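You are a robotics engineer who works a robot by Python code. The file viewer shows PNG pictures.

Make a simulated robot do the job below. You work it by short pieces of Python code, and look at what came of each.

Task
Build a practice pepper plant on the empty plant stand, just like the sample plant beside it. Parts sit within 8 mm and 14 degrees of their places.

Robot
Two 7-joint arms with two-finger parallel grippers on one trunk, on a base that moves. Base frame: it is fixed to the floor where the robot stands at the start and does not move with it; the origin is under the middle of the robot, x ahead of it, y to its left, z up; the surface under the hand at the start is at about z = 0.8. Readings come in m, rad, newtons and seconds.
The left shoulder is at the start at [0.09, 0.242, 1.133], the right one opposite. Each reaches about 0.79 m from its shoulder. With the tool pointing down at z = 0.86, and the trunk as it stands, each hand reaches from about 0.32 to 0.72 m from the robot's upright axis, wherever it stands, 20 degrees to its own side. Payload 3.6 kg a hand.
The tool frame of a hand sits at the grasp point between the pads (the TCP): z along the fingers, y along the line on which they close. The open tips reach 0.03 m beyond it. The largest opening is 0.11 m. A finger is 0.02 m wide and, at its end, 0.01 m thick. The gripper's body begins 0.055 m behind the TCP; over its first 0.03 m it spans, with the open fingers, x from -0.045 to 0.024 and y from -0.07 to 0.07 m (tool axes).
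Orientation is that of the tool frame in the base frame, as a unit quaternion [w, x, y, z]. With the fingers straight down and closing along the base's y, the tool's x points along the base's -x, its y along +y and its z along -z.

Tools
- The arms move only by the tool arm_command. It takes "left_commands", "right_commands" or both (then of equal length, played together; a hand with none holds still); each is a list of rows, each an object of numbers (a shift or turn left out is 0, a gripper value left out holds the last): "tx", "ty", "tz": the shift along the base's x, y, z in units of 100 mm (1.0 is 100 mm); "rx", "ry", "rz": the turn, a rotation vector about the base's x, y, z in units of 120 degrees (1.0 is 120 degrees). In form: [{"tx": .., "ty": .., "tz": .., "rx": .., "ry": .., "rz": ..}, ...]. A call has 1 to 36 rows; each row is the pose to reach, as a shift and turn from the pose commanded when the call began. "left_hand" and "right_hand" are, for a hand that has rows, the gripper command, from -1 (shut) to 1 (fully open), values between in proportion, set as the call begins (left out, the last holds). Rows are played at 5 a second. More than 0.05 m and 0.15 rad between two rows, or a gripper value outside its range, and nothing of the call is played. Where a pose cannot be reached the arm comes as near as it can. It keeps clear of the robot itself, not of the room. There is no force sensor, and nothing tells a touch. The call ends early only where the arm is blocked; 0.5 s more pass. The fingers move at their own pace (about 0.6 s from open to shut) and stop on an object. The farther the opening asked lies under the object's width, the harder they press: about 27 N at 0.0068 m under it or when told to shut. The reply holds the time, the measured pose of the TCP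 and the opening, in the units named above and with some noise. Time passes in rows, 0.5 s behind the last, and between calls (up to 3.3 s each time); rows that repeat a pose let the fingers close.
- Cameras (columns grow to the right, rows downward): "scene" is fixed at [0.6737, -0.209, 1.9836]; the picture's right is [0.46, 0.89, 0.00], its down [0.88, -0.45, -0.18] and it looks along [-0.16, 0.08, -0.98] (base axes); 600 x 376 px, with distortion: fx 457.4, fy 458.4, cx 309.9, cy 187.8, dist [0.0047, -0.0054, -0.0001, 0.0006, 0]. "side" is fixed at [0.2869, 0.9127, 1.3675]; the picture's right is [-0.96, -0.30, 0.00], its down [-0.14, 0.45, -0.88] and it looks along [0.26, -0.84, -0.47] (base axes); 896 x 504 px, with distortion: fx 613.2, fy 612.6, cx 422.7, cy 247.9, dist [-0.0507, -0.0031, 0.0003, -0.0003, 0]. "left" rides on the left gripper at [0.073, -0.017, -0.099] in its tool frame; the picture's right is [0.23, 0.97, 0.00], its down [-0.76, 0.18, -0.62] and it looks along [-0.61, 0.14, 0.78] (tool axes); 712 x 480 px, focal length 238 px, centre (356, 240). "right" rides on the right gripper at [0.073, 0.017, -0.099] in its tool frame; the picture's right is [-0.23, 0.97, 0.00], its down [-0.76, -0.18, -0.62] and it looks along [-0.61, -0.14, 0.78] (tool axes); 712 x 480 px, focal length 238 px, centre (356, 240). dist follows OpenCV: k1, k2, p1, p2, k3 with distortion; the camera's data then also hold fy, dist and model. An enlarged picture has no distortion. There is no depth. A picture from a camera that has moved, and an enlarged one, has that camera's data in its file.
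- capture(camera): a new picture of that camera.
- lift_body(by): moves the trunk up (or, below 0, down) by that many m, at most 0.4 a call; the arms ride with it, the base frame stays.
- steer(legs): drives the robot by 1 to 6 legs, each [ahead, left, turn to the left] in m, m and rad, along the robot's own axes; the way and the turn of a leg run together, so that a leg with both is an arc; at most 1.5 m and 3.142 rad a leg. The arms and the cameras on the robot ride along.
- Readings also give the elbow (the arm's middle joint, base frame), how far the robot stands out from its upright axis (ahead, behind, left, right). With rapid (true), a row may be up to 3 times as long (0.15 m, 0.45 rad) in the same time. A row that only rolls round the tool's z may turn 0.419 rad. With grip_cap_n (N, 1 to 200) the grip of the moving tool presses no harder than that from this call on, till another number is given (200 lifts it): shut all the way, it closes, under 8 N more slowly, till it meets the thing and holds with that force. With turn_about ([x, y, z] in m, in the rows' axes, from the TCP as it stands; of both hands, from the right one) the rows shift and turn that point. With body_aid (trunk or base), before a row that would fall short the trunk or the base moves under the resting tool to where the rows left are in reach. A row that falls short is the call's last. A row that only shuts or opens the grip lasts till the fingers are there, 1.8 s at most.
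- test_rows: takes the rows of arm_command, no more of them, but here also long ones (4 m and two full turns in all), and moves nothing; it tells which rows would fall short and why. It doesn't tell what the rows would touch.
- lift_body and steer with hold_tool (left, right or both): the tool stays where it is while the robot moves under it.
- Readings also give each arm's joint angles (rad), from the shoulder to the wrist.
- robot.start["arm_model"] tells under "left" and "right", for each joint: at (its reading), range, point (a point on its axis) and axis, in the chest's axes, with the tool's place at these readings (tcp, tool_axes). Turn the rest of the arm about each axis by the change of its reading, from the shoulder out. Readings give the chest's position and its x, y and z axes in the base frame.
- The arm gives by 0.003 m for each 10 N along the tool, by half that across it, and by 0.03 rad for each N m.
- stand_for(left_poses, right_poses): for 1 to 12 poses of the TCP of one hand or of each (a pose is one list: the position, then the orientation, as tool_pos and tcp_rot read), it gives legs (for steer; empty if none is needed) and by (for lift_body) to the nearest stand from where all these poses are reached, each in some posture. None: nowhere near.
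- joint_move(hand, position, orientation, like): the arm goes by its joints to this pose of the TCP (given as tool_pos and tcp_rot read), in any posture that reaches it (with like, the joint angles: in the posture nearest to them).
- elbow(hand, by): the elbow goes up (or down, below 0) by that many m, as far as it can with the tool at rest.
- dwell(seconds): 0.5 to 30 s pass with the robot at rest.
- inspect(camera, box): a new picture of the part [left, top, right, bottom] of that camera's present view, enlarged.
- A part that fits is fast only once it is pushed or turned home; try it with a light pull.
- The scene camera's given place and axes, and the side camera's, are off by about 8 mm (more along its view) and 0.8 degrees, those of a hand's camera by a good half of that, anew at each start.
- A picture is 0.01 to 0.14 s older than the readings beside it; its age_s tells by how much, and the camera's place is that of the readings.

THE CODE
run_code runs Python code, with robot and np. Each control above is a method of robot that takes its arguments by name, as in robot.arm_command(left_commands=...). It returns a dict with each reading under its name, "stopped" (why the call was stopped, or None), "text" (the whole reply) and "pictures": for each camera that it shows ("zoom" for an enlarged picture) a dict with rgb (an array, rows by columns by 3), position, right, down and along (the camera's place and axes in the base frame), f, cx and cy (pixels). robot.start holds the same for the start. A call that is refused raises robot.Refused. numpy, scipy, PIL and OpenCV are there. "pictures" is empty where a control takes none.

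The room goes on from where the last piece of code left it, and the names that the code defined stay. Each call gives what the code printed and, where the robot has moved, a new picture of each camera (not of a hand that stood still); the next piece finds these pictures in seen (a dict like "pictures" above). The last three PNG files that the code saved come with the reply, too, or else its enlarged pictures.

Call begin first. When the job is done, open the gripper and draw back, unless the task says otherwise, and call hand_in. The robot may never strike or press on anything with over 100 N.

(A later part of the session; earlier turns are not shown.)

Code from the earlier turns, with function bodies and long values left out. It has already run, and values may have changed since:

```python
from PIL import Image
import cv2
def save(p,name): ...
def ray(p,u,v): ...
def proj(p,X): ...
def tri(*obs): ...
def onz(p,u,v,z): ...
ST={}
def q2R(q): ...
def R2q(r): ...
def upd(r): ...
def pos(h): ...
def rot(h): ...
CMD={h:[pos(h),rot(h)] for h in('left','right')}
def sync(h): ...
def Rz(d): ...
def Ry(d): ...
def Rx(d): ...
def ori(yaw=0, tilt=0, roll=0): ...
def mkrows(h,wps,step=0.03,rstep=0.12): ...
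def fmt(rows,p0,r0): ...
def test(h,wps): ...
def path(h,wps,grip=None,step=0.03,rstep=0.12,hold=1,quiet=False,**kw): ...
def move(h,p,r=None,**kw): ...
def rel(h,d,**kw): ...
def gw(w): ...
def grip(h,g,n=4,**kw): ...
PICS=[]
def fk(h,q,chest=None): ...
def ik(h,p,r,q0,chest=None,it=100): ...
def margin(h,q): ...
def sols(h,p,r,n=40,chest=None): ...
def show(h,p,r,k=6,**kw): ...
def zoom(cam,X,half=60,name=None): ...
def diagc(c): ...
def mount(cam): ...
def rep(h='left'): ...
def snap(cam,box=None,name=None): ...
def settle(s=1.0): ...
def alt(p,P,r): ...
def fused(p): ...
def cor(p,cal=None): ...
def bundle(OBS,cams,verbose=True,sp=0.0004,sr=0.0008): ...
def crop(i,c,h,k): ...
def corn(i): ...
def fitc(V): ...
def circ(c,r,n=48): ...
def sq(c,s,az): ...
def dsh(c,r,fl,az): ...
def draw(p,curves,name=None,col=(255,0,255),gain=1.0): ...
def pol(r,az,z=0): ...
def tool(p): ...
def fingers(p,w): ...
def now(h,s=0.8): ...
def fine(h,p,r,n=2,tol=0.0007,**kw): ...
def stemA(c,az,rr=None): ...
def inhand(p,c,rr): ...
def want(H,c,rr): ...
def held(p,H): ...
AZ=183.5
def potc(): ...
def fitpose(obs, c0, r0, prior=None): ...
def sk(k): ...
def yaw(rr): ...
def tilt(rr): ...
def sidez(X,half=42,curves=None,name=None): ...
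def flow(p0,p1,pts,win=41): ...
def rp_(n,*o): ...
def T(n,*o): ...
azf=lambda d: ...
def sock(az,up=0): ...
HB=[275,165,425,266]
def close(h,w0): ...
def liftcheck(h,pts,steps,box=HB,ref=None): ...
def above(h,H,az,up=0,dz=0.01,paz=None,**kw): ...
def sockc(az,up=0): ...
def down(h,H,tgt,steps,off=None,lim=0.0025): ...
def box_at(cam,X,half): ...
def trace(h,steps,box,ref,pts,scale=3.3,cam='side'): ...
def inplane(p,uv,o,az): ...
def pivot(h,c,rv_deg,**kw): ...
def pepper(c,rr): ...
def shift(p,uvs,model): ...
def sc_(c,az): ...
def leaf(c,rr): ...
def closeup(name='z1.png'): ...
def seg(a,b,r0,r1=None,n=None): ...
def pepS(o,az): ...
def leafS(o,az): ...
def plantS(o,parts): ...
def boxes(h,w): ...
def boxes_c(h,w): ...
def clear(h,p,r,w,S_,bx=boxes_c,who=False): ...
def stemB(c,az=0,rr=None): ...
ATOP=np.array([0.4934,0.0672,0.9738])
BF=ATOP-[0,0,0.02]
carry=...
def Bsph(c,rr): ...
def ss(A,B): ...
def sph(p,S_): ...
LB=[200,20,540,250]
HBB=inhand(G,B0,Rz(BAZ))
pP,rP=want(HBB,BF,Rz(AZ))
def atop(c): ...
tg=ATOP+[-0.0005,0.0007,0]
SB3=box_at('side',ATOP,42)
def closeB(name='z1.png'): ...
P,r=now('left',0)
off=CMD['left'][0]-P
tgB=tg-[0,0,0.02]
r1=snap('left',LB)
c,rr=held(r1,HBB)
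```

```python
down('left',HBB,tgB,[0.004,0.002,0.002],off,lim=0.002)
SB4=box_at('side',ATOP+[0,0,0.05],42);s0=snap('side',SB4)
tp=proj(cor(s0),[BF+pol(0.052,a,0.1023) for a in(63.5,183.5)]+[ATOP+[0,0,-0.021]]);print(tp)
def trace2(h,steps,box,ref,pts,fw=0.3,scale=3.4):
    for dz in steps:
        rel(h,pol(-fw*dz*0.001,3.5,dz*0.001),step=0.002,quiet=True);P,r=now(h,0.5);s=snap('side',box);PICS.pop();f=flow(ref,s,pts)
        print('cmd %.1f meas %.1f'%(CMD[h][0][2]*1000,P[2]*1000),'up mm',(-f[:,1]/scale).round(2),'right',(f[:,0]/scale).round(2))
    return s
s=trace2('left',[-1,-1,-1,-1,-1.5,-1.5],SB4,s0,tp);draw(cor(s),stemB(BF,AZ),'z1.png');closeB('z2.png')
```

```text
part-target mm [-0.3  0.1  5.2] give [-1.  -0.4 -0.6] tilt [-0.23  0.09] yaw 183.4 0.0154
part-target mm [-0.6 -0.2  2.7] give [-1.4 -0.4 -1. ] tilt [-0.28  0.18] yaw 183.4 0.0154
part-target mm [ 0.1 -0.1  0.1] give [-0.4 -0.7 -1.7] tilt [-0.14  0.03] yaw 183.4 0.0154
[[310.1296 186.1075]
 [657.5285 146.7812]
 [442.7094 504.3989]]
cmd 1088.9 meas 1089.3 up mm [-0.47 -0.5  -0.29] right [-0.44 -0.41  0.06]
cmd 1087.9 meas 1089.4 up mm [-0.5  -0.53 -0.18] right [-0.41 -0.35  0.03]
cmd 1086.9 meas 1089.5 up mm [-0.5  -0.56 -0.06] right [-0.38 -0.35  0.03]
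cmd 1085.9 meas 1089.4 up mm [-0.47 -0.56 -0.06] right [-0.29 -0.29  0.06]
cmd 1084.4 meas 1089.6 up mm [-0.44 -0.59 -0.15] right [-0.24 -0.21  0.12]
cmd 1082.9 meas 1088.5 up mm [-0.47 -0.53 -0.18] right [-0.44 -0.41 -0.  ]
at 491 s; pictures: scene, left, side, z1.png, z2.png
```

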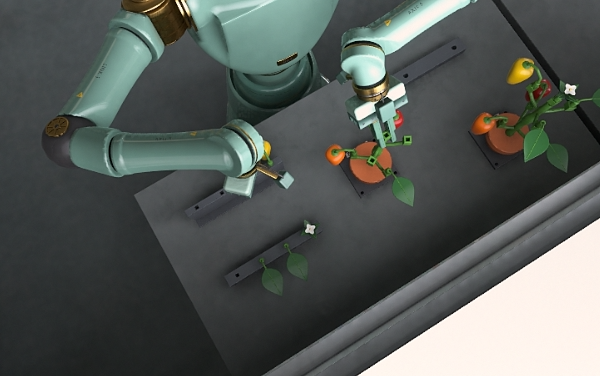

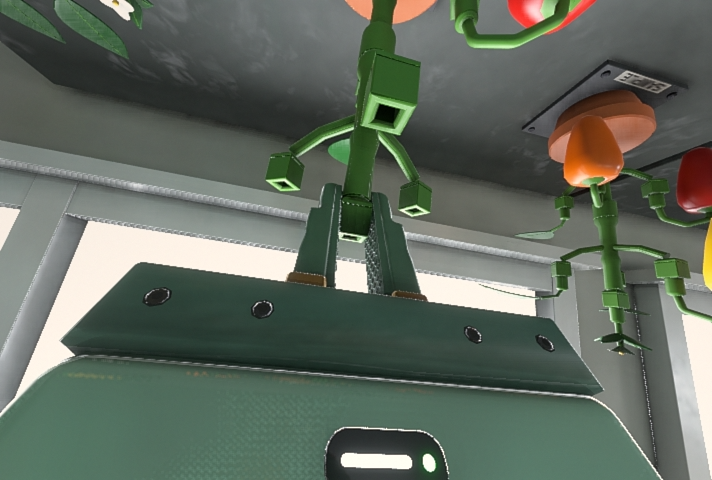

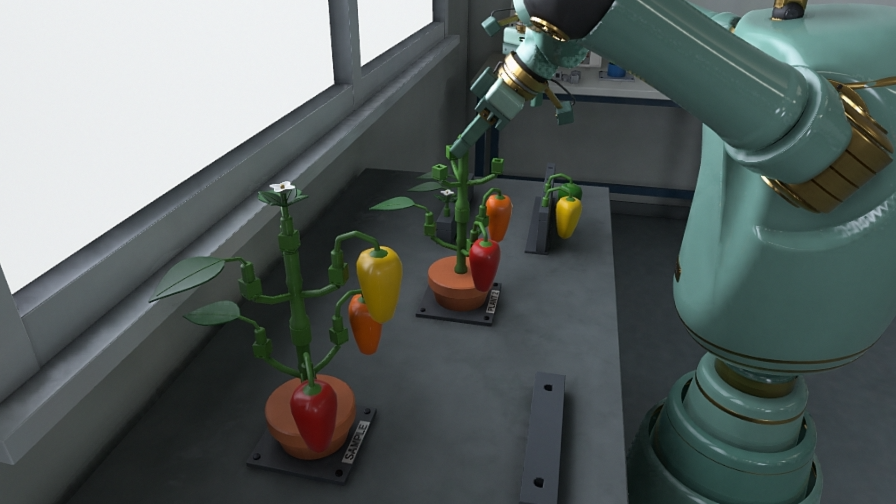

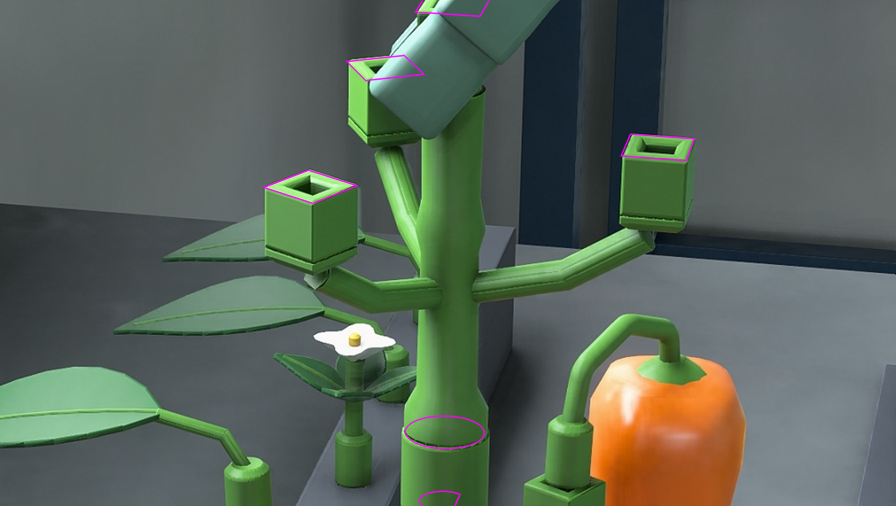

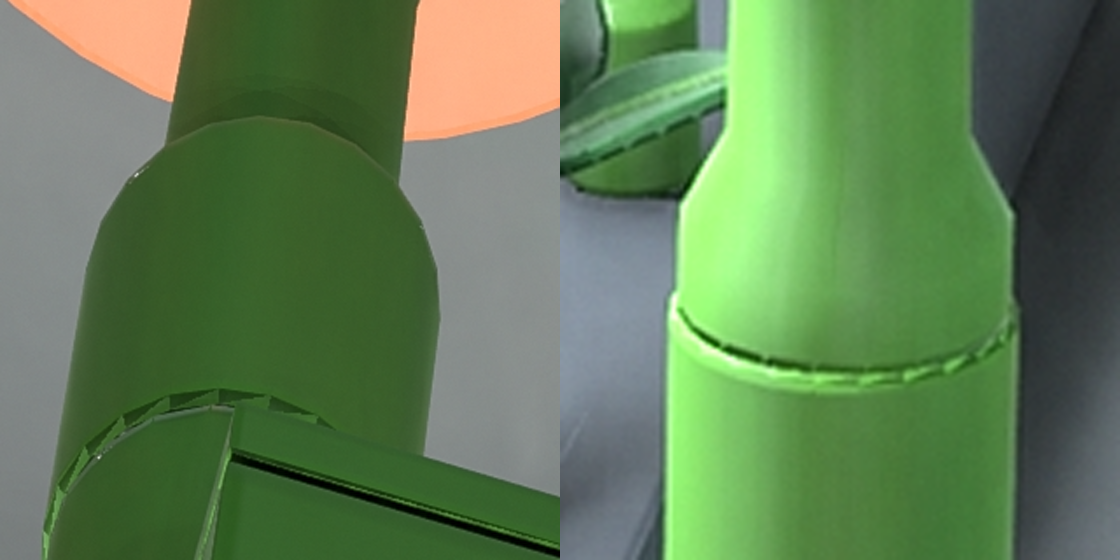

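```python
s=trace2('left',[3.5,3],SB4,s0,tp)
s=trace2('left',[1,1,1,0.7],SB4,s0,tp,fw=0);save(s,'z1.png')
```

```text
cmd 1086.4 meas 1089.3 up mm [-0.47 -0.56 -0.06] right [-0.35 -0.32  0.06]
cmd 1089.4 meas 1088.9 up mm [-0.41 -0.44 -0.21] right [-0.32 -0.35  0.03]
cmd 1090.4 meas 1088.9 up mm [-0.38 -0.44 -0.21] right [-0.32 -0.35  0.03]
cmd 1091.4 meas 1089.4 up mm [-0.35 -0.35 -0.18] right [-0.44 -0.44 -0.  ]
cmd 1092.4 meas 1092.6 up mm [3.12 3.47 1.15] right [ 0.06 -0.06 -0.18]
cmd 1093.1 meas 1092.6 up mm [3.09 3.47 1.15] right [ 0.03 -0.06 -0.18]
at 498 s; pictures: scene, left, side, z1.png
```

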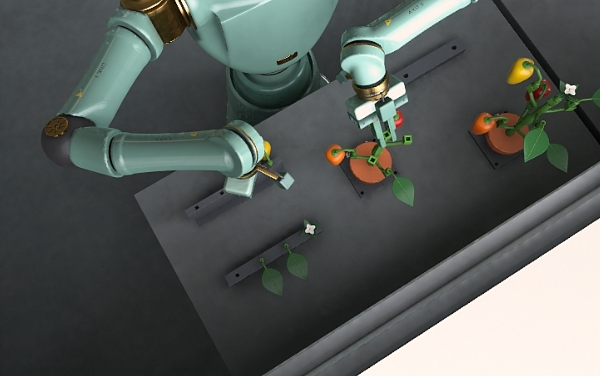

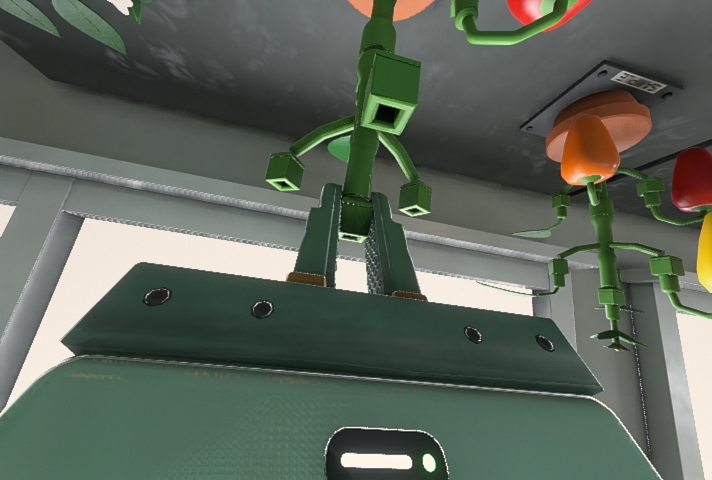

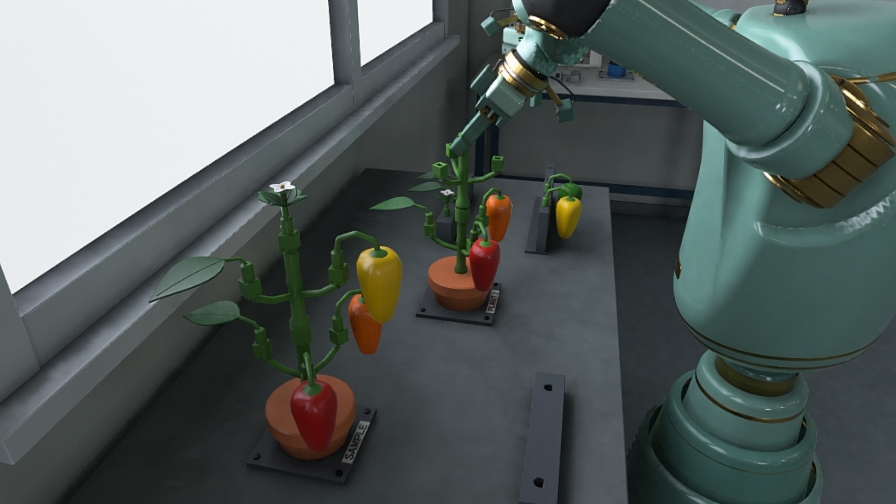

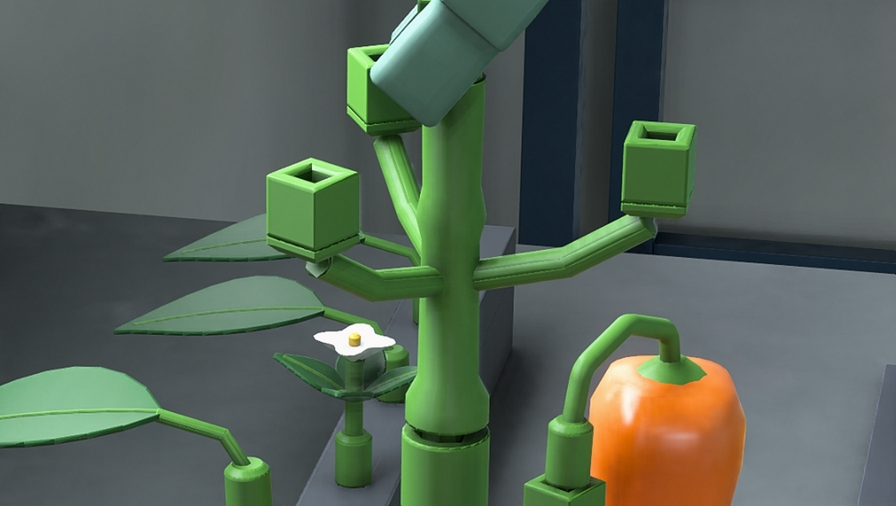

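```python
CB=[CMD['left'][0].copy(),CMD['left'][1]];offB=off.copy()
rel('left',[-0.0003,0,0.022],step=0.003);rel('left',[0,0,0.04],step=0.015)
path('left',[carry[3],carry[2]],step=0.02,rstep=0.08)
# leaf as it sits now: drooping 2.3 deg
Ls=sock(3.5)+[-0.0002,0.0002,0.0005];DL2=Rz(3.5)*Ry(2.3)
path('right',[([0.52,-0.05,1.09],ori(183.5)),(Ls+[0,0,0.09],ori(183.5,2.3))])
r_=ori(183.5,-2.3);print(r_.apply([0,0,1]),DL2.apply([0,0,-1]))
```

```text
left at [0.4854 0.0659 1.1153] err mm [ 0.5 -1.8  0.2] deg [-0.07 -0.05  0.28] w 0.0154
left at [0.4851 0.066  1.1566] err mm [ 0.2 -1.7  1.5] deg [-0.07 -0.05  0.28] w 0.0154
left at [0.3908 0.329  1.1513] err mm [ 0.8 -1.   1.3] deg [-0.26 -0.12  0.28] w 0.0154
right at [0.5459 0.0716 1.0311] err mm [ 0.6  0.7 -0.2] deg [-0.04  0.11  0.4 ] w 0.0298
[ 0.0401  0.0024 -0.9992] [-0.0401 -0.0024 -0.9992]
at 509 s; pictures: scene, right, left, side
```

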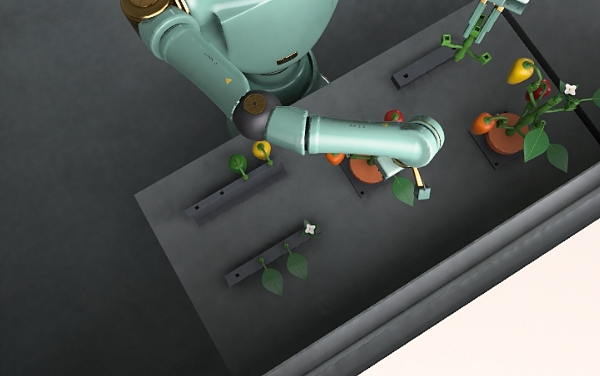

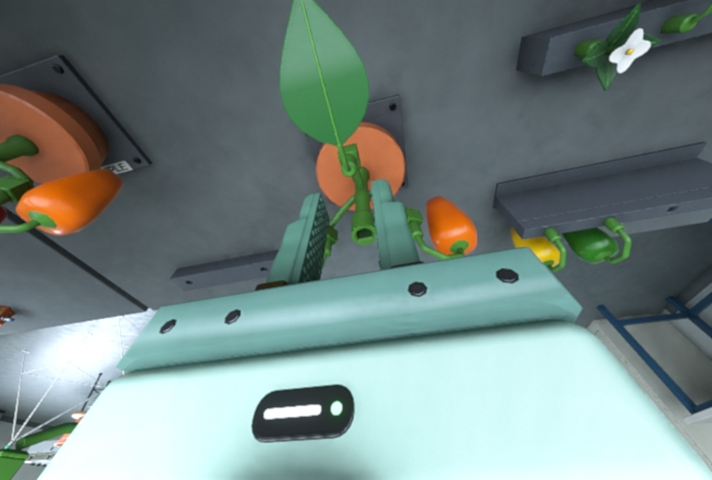

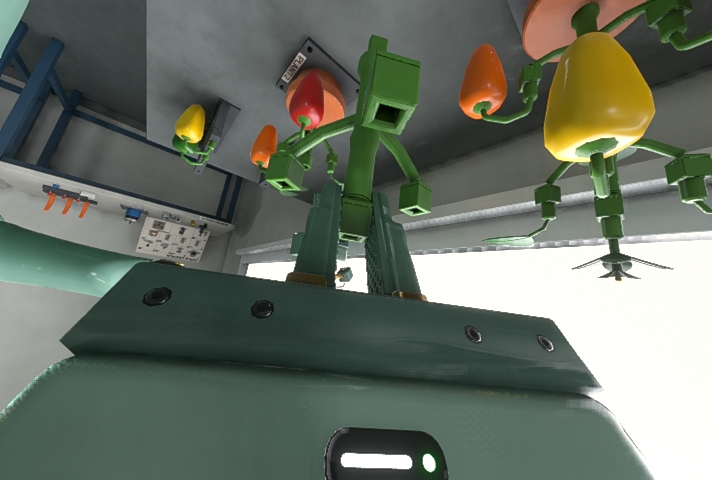

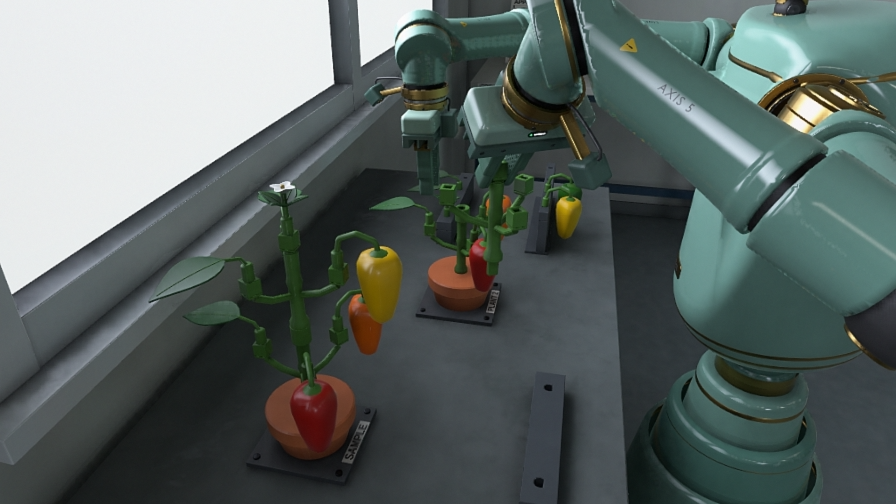

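```python
rg=ori(183.5,2.3)
SB3=box_at('side',sock(3.5),42);s0=snap('side',SB3)
fine('right',Ls-rg.apply([0,0,0.05]),rg,step=0.015,n=1);fine('right',Ls-rg.apply([0,0,0.0335]),rg,step=0.006)
close('right',0.018)
G=snap('right',HB);H=inhand(G,Ls,DL2);print(H[0])
tp=[(357,136),(90,163),(645,155)]
s=trace('right',[0],SB3,s0,tp)
pivot('right',Ls,np.cross(pol(1,3.5),[0,0,1])*2.3)
s=trace('right',[0,-2,-2,-2,-2],SB3,s0,tp);save(s,'z1.png')
```

```text
right fine [0.5473 0.0714 0.9904] err [ 0.   0.4 -0.9] [-0.04  0.15 -0.11]
right fine [0.547  0.0715 0.9743] err [ 0.4  0.5 -0.5] [-0.13  0.18 -0.17]
right at [0.5484 0.0709 0.9757] err mm [ 1.7 -0.4  0.4] deg [0.28 0.2  0.19] w 0.0117
right at [0.5486 0.0713 0.9759] err mm [1.9 0.  0.6] deg [0.39 0.44 0.07] w 0.0109
[-0.0009  0.0002  0.0342]
cmd 975.3 meas 975.4 up mm [ 0.99  1.35 -0.02] right [ 0.04 -0.09  0.07]
right at [0.545  0.0712 0.9753] err mm [-0.3  0.  -0. ] deg [0.2  0.32 0.08] w 0.0109
cmd 975.3 meas 974.7 up mm [ 1.6   5.03 -0.03] right [1.57 0.55 0.16]
cmd 973.3 meas 973.6 up mm [ 0.98  4.48 -0.03] right [1.73 0.75 0.15]
cmd 971.3 meas 973.6 up mm [ 0.87  4.41 -0.01] right [1.63 0.67 0.19]
cmd 969.3 meas 973.5 up mm [0.86 4.51 0.04] right [1.64 0.66 0.3 ]
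cmd 967.3 meas 973.5 up mm [0.87 4.54 0.05] right [1.65 0.64 0.32]
at 527 s; pictures: scene, right, side, z1.png
```

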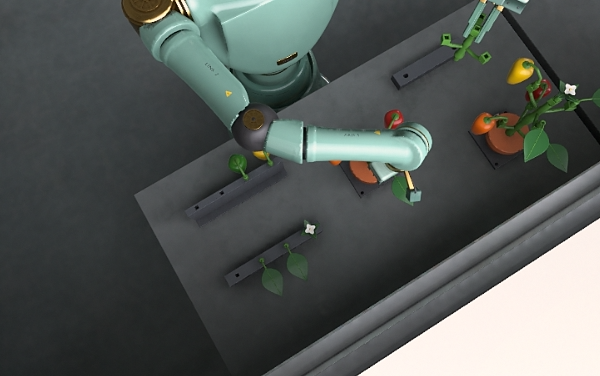

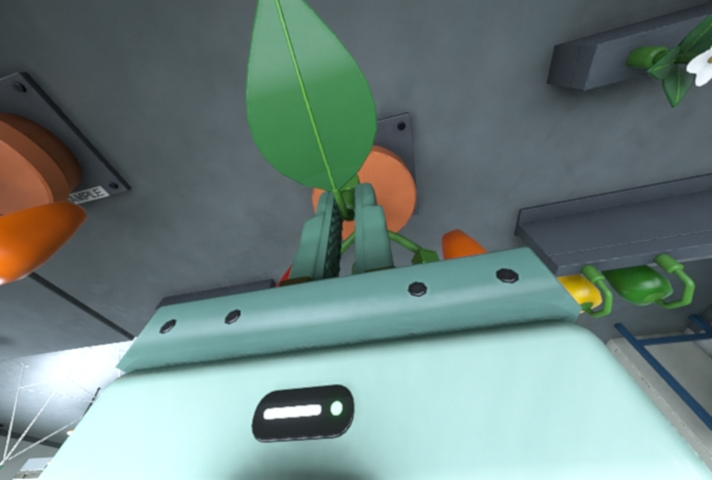

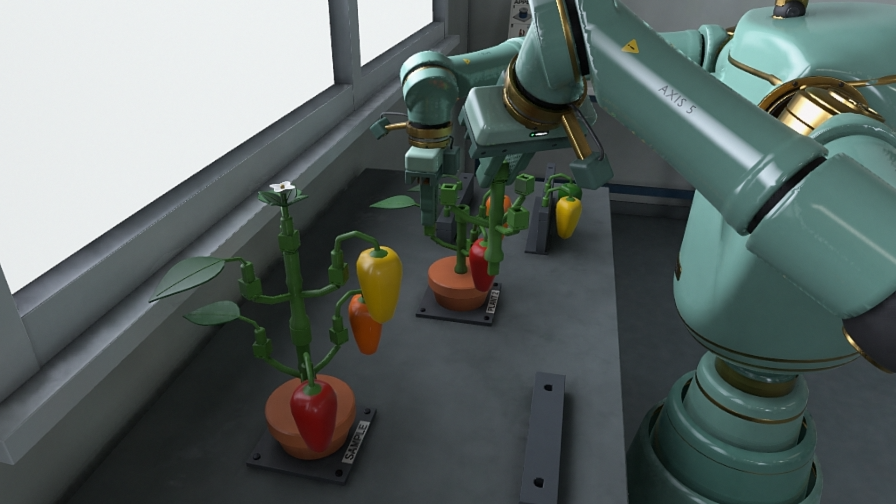

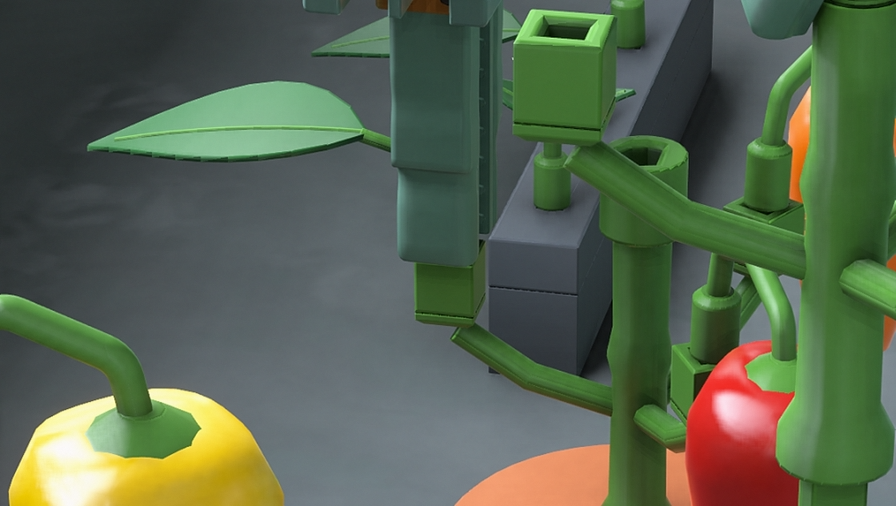

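```python
s=trace('right',[-2.5,4,3],SB3,s0,tp)
grip('right',gw(0.03));settle(1.5)
s=snap('side',SB3,'z1.png');print((flow(s0,s,tp)/3.3).round(2))
```

```text
cmd 964.8 meas 974.0 up mm [0.92 4.8  0.05] right [1.81 0.7  0.66]
cmd 968.8 meas 974.1 up mm [0.83 4.64 0.03] right [1.77 0.71 0.67]
cmd 971.8 meas 974.1 up mm [0.77 4.27 0.02] right [1.63 0.61 0.27]
right at [0.547  0.0704 0.9722] err mm [ 1.7 -0.8  0.4] deg [0.2  0.32 0.08] w 0.0299
[[-0.    0.  ]
 [-0.03  0.03]
 [ 0.18  0.03]]
at 534 s; pictures: scene, right, side, z1.png
```

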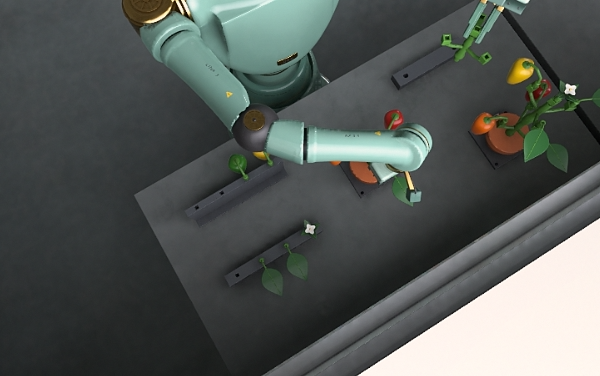

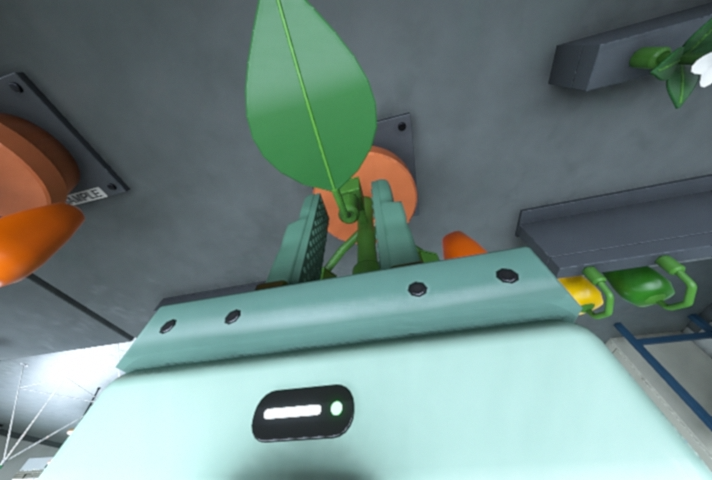

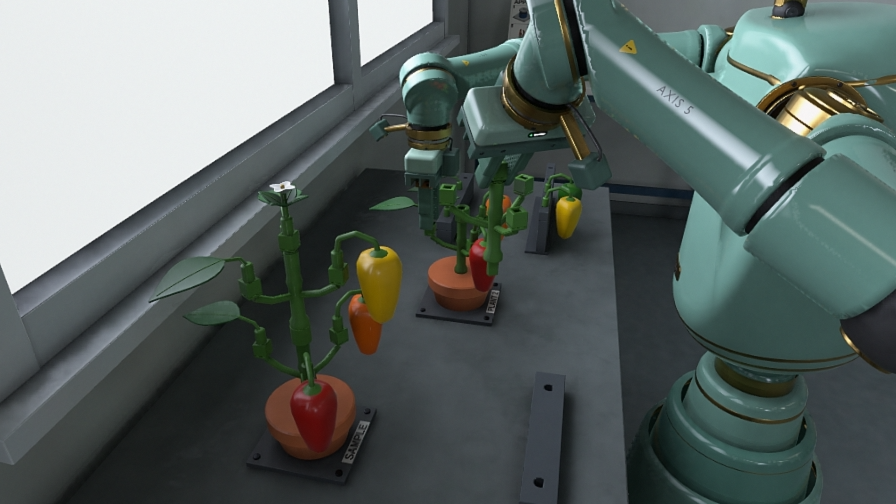

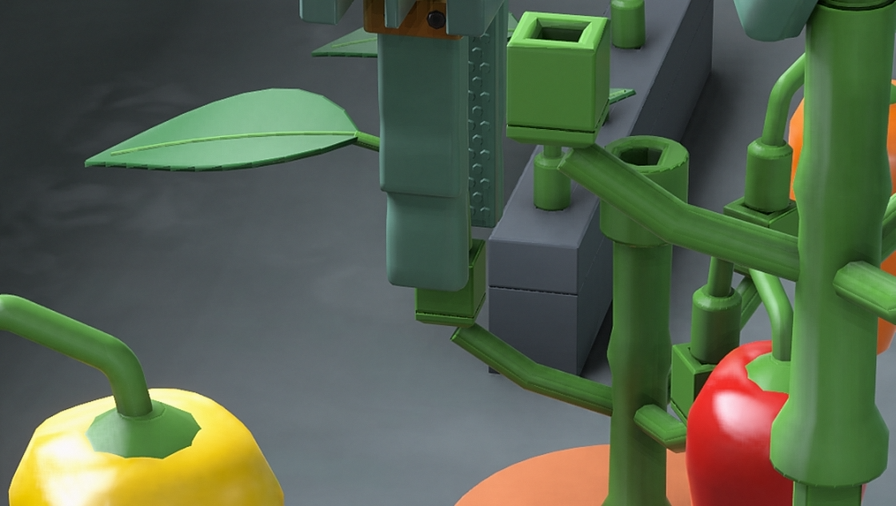

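```python
rel('right',[0,0,0.015],step=0.005);rel('right',[0,0,0.09])
path('right',[([0.52,-0.08,1.10],ori(183.5)),([0.44,-0.22,1.10],ori(183.8))])
path('left',[carry[3],(pP+[0,0,0.06],rP)],step=0.02,rstep=0.08)
fine('left',*want(HBB,tg+[0,0,0.003],Rz(AZ)),step=0.008,tol=0.0005)
SB3=box_at('side',ATOP,42);closeB()
r1=snap('left',LB);c,rr=held(r1,HBB);draw(cor(r1),stemB(c,0,rr),'z2.png',gain=1.3)
```

```text
right at [0.5472 0.0723 0.9866] err mm [ 1.9  1.1 -0.2] deg [0.21 0.21 0.08] w 0.0299
right at [0.5469 0.0725 1.0766] err mm [ 1.6  1.3 -0.2] deg [0.2  0.32 0.08] w 0.0299
right at [ 0.4413 -0.2205  1.0998] err mm [ 1.3 -0.5 -0.2] deg [-0.    0.11  0.1 ] w 0.0299
left at [0.4852 0.0662 1.1517] err mm [-1.1 -0.4  2. ] deg [-0.09 -0.26  0.07] w 0.0154
left fine [0.4863 0.067  1.1126] err [ 0.6 -0.2 -0.1] [-0.21  0.47 -0.02]
at 548 s; pictures: scene, right, left, side, z1.png, z2.png
```

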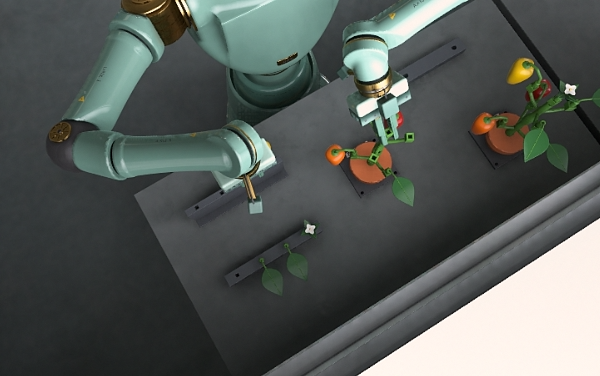

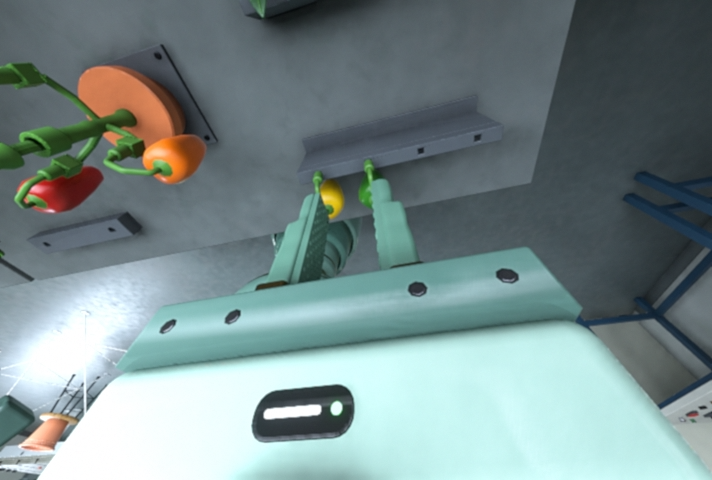

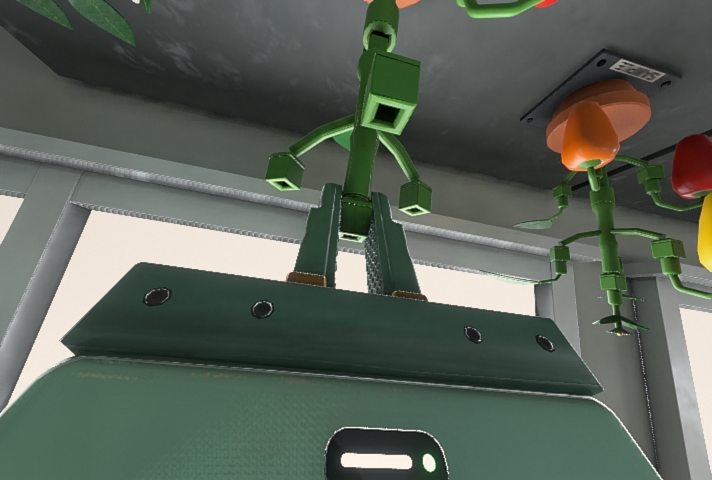

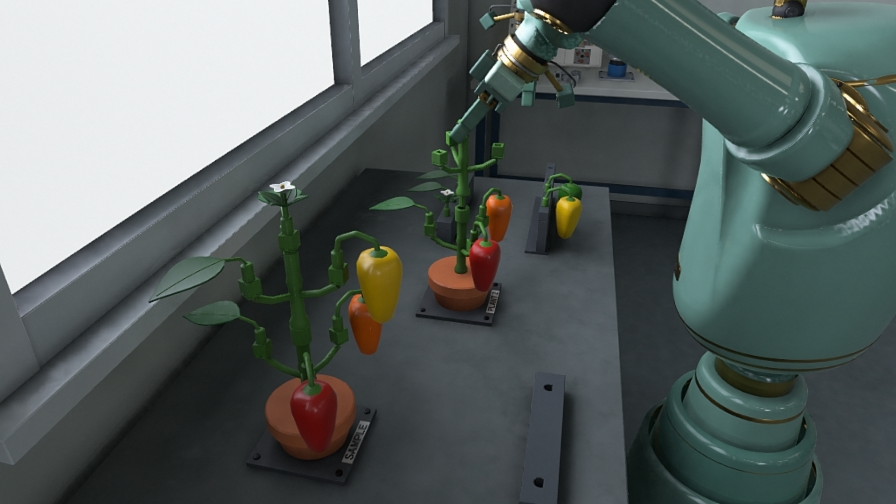

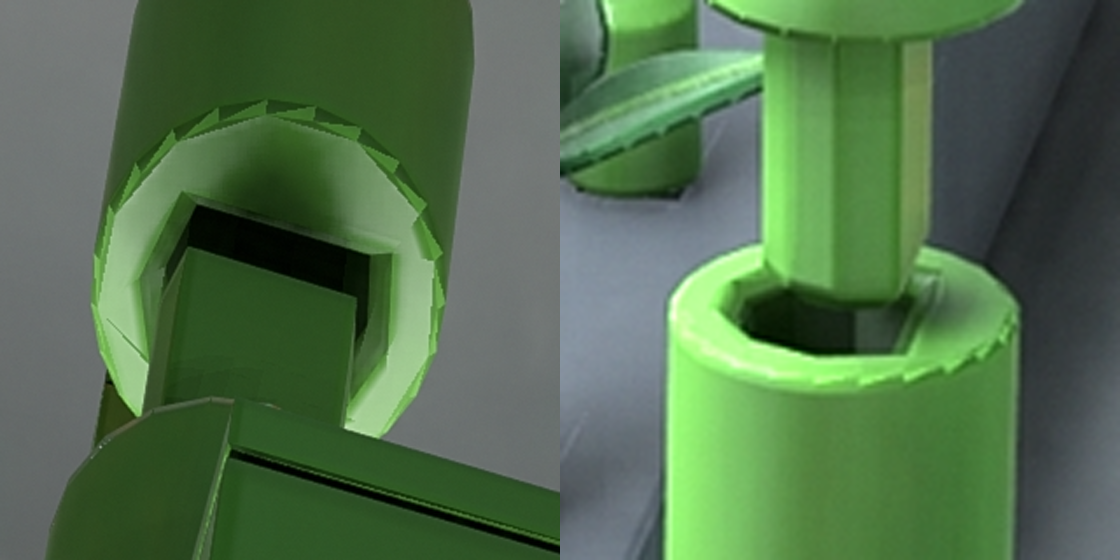

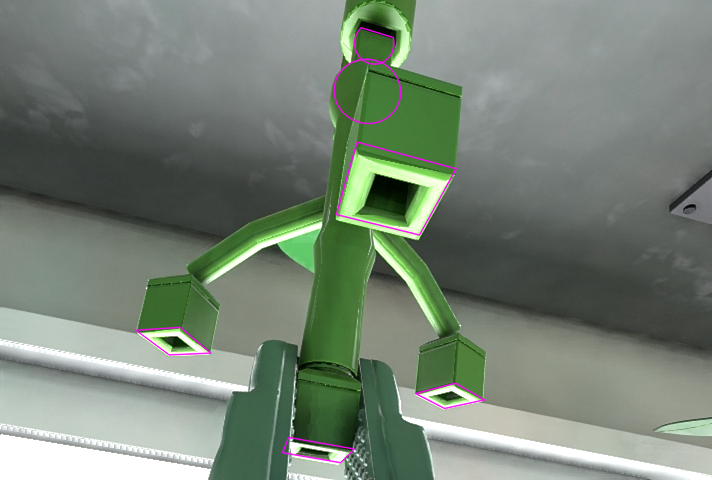

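```python
pivot('left',CMD['left'][0],[0,-0.45,0]);settle(0.8);closeB('z1.png')
P,r=now('left',0);print((P+r.apply(HBB[0])-tg)*1000,tilt(r*HBB[1]))
```

```text
left at [0.4873 0.0659 1.112 ] err mm [ 1.4 -2.   0. ] deg [ 0.22  0.13 -0.04] w 0.0154
[ 1.4581 -0.5143  1.8292] [-0.19  0.02]
at 549 s; pictures: scene, side, z1.png
```

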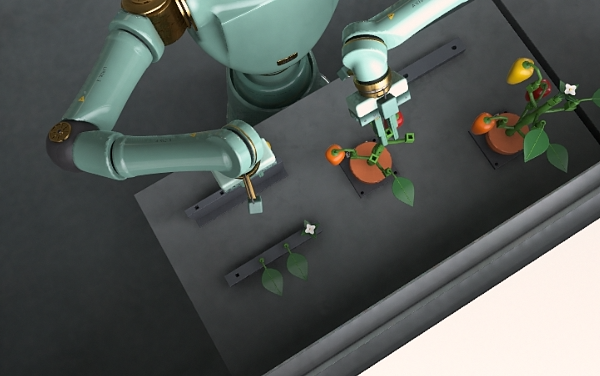

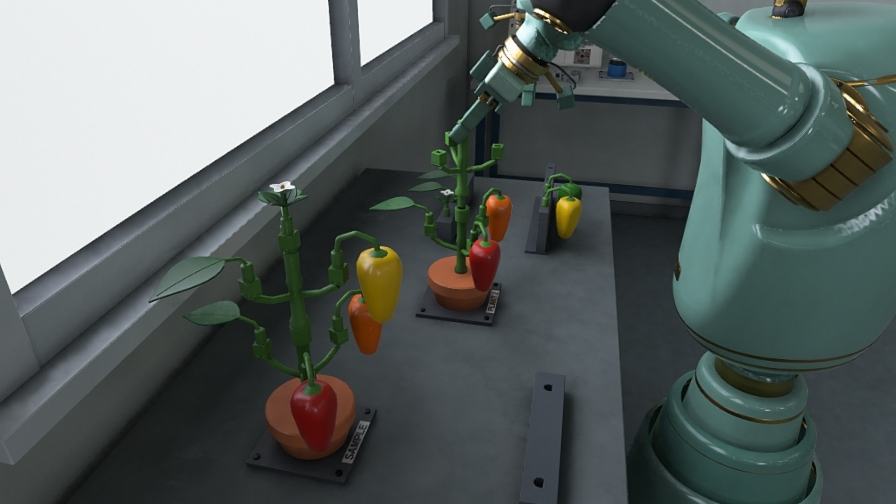

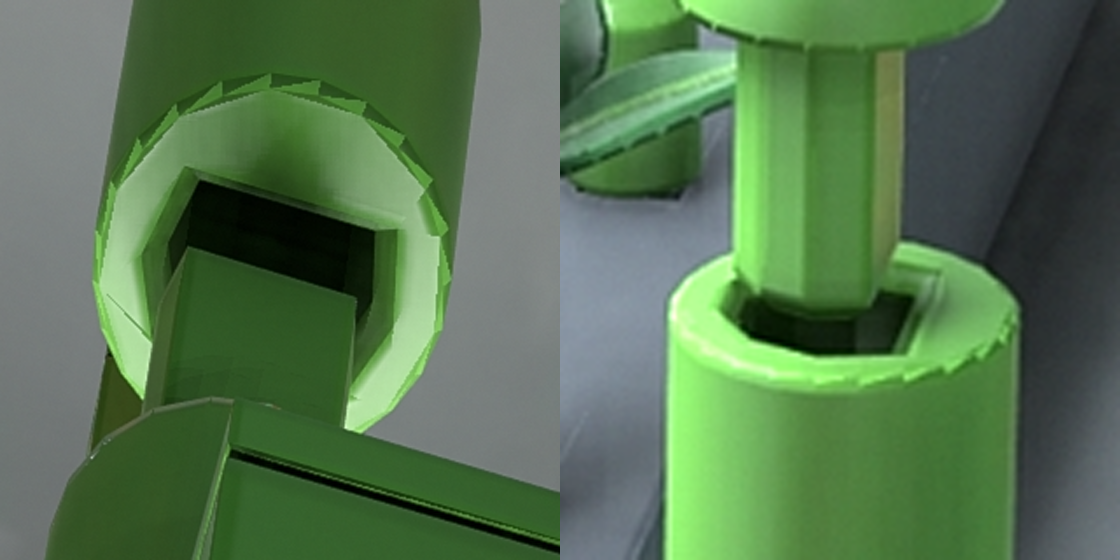

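```python
P,r=now('left',0);off=CMD['left'][0]-P
rel('left',[-0.0009,0.0003,0],quiet=True)
down('left',HBB,tgB,[0.002,0.002,0.002,0.004,0.004,0.004,0.002],off,lim=0.0025)
closeB('z1.png')
```

```text
part-target mm [ 0.5  0.2 20.5] give [-0.   0.4  0.7] tilt [-0.18 -0.01] yaw 183.5 0.0154
part-target mm [ 0.9 -0.  18.2] give [0.5 0.1 0.4] tilt [-0.14 -0.04] yaw 183.5 0.0154
part-target mm [ 0.6  0.3 17.4] give [0.1 0.6 1.6] tilt [-0.18  0.03] yaw 183.5 0.0154
part-target mm [ 0.4  0.3 13.3] give [-0.4  0.6  1.5] tilt [-0.28  0.02] yaw 183.5 0.0154
part-target mm [-0.1  0.1  8.3] give [-1.1  0.2  0.5] tilt [-0.38 -0.01] yaw 183.5 0.0154
part-target mm [ 0.2 -0.   4.9] give [-1.   0.1  1. ] tilt [-0.47 -0.02] yaw 183.5 0.0154
part-target mm [-0.5  0.5  2.4] give [-1.7  0.7  0.5] tilt [-0.46 -0.01] yaw 183.4 0.0154
at 558 s; pictures: scene, left, side, z1.png
```

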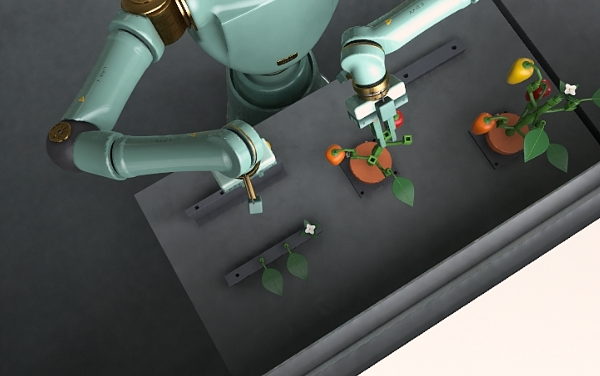

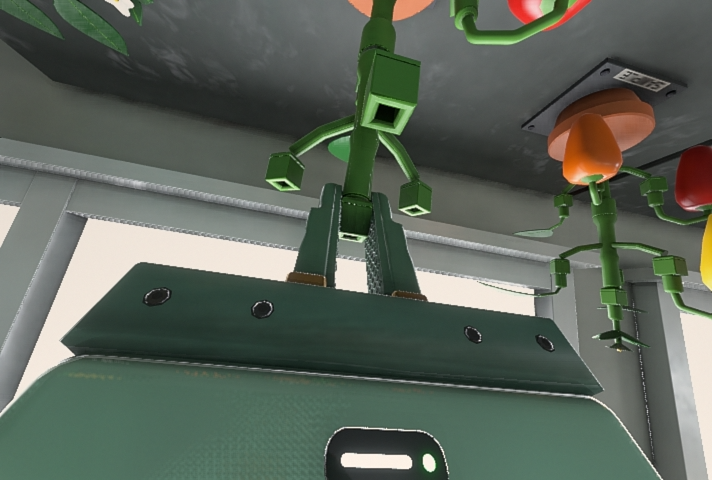

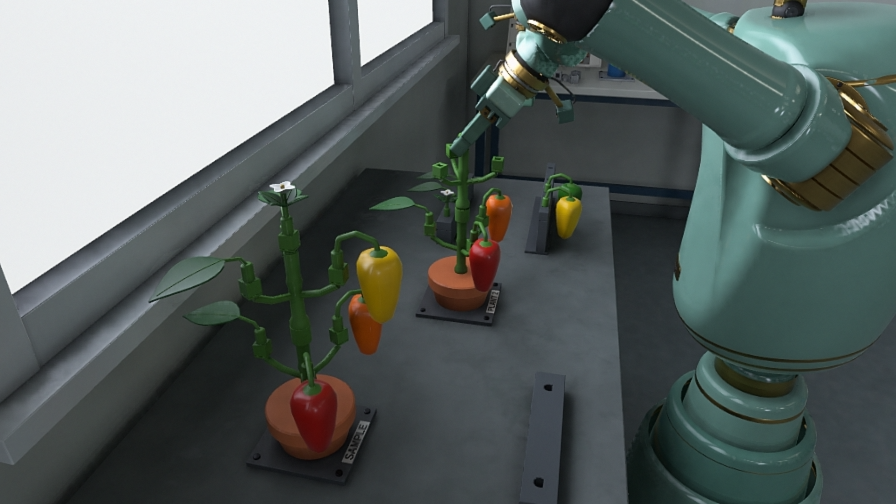

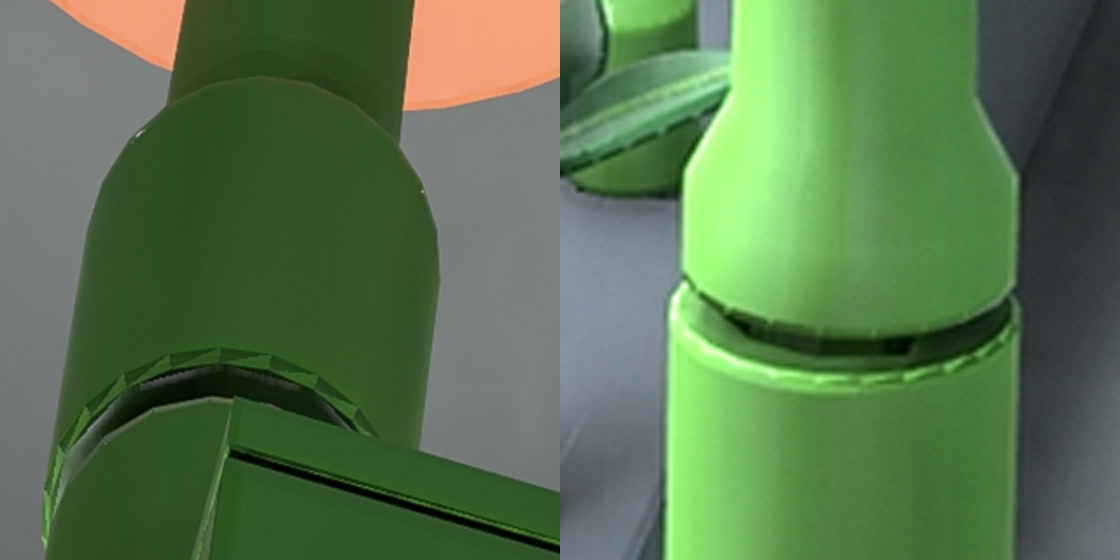

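```python
rel('left',[0.0011,-0.0002,-0.001],quiet=True)
down('left',HBB,tgB,[0.001],off)
s0=snap('side',SB4);tp=[(310,186),(657,147),(408,445)]
s=trace2('left',[-1,-1,-1,-1,-1.5,-1.5],SB4,s0,tp);draw(cor(s),stemB(BF,AZ),'z1.png')
s=trace2('left',[3,3],SB4,s0,tp)
```

```text
part-target mm [0.7 0.2 1.2] give [-0.8  0.6  1.3] tilt [-0.14 -0.  ] yaw 183.5 0.0154
cmd 1089.0 meas 1090.1 up mm [-1.41 -1.59 -0.15] right [ 0.47  0.41 -0.06]
cmd 1088.0 meas 1090.0 up mm [-1.32 -1.56 -0.12] right [ 0.5   0.41 -0.06]
cmd 1087.0 meas 1089.8 up mm [-1.38 -1.59 -0.15] right [ 0.44  0.38 -0.06]
cmd 1086.0 meas 1089.8 up mm [-1.29 -1.59 -0.12] right [ 0.59  0.5  -0.03]
cmd 1084.5 meas 1090.3 up mm [-1.35 -1.65 -0.12] right [ 0.59  0.5  -0.03]
cmd 1083.0 meas 1089.6 up mm [-1.29 -1.56 -0.12] right [ 0.53  0.44 -0.06]
cmd 1086.0 meas 1089.7 up mm [-1.35 -1.59 -0.15] right [ 0.47  0.38 -0.06]
cmd 1089.0 meas 1089.3 up mm [-1.32 -1.56 -0.12] right [ 0.47  0.38 -0.06]
at 568 s; pictures: scene, side, z1.png
```

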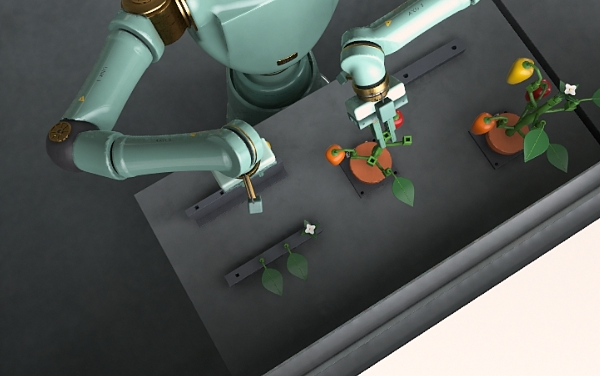

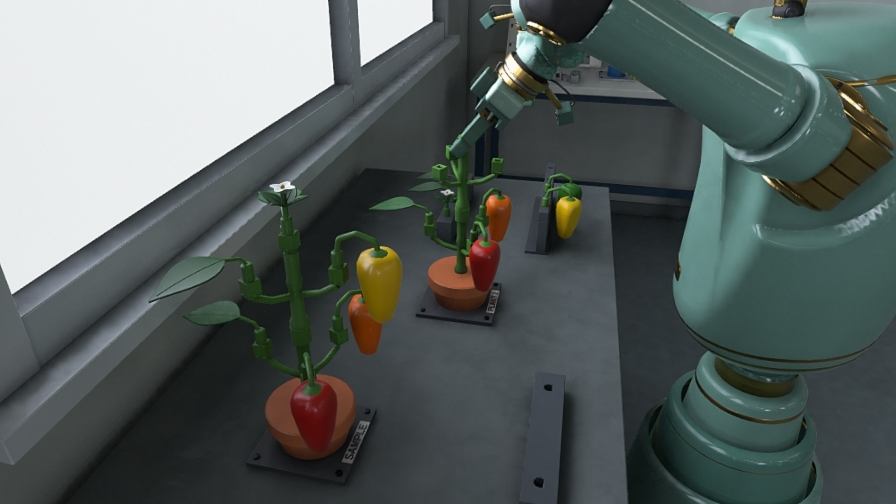

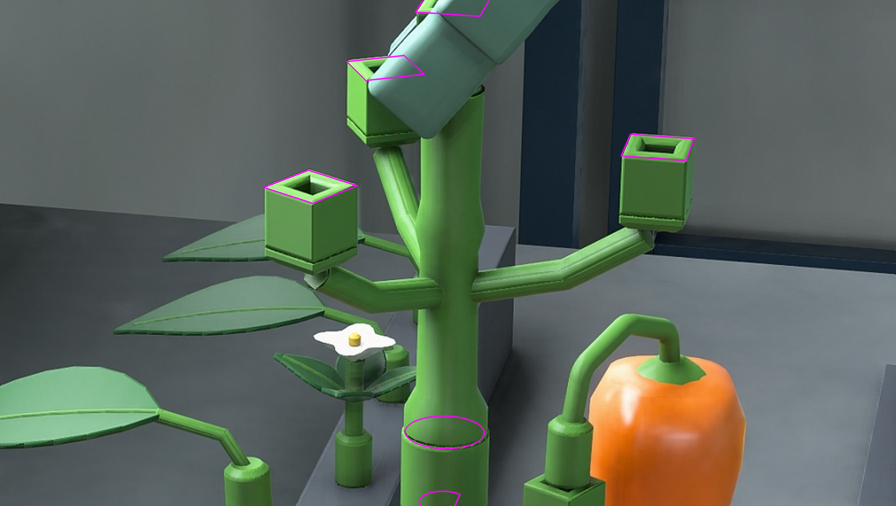

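```python
s0=snap('side',SB4)
grip('left',gw(0.032));rel('left',-rP.apply([0,0,0.04]),step=0.008);settle()
z=snap('left',LB);draw(cor(z),stemB(BF,AZ),'z1.png',gain=1.2)
test('left',[(CMD['left'][0]+[0,0,0.04],None),([0.42,0.18,1.19],ori(-20,25)),([0.33,0.33,1.16],ori(-10,0))])
path('left',[(CMD['left'][0]+[0,0,0.04],None),([0.42,0.18,1.19],ori(-20,25)),([0.33,0.33,1.16],ori(-10,0))])
s=snap('side',SB4);draw(cor(s),stemB(BF,AZ),'z2.png');print(flow(s0,s,tp))
```

```text
left at [0.486  0.0663 1.0891] err mm [-0.4 -1.8  0.1] deg [ 0.09 -0.2   0.03] w 0.0314
left at [0.4613 0.0637 1.1211] err mm [-0.5 -3.   0.6] deg [ 0.09 -0.24  0.03] w 0.0314
left hand would fall short: row 8 (row 8: joint 1, 5 at its end (1 is at the shoulder); short by 0.011 m and 0.035 rad; another posture of the arm reaches the last pose; with body_aid the robot looks for a place from which the rows are in reach)
STOPPED None t: 575.1
left_tool_pos: [0.3371, 0.3177, 1.1625]
left_tcp_rot: [0.018, 0.092, 0.996, -0.004]
left_gripper_width: 0.0314
left_joint angles: [2.927, 1.223, -2.234, 2.218, 2.859, -2.135, 1.464]
left_elbow: [0.1395, 0.5274, 1.2837]
left hand out of reach, approached as far as the arm can: row 13 (row 13: joint 1, 5 at its end (1 is at the shoulder); short by 0.014 m and 0.035 rad)
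right_tool_pos: [0.4403, -0.221, 1.1001]
right_tcp_rot: [0.0, 0.999, 0.034, -0.001]
right_gripper_width: 0.0299
right_joint angles: [2.011, 0.873, -1.531, 1.962, -2.053, 2.159, 0.297]
right_elbow: [0.2937, -0.4608, 1.2373]
left joints allow a turn about the tool's z of: [4.363, -1.571]
trunk travel left (down, up): [-0.287, 0.476]
robot x, y, heading: [0.0005, 0.0002, -0.003]
stands out: [0.542, 0.27, 0.601, 0.526]
chest position: [0.0575, -0.0004, 1.1765]
chest axes: [[0.9874, 0.0, -0.1584], [0.0, 1.0, -0.0002], [0.1584, 0.0002, 0.9874]]
Traceback (most recent call last):
  File "code87", line 6, in <module>
    path('left',[(CMD['left'][0]+[0,0,0.04],None),([0.42,0.18,1.19],ori(-20,25)),([0.33,0.33,1.16],ori(-10,0))])
    ~~~~^^^^^^^^^^^^^^^^^^^^^^^^^^^^^^^^^^^^^^^^^^^^^^^^^^^^^^^^^^^^^^^^^^^^^^^^^^^^^^^^^^^^^^^^^^^^^^^^^^^^^^^^
  File "code4", line 53, in path
    print('STOPPED',r['stopped'],r['text']);sync(h);raise RuntimeError('stopped')
                                                    ^^^^^^^^^^^^^^^^^^^^^^^^^^^^^
RuntimeError: stopped
at 575 s; pictures: scene, left, side, z1.png
```

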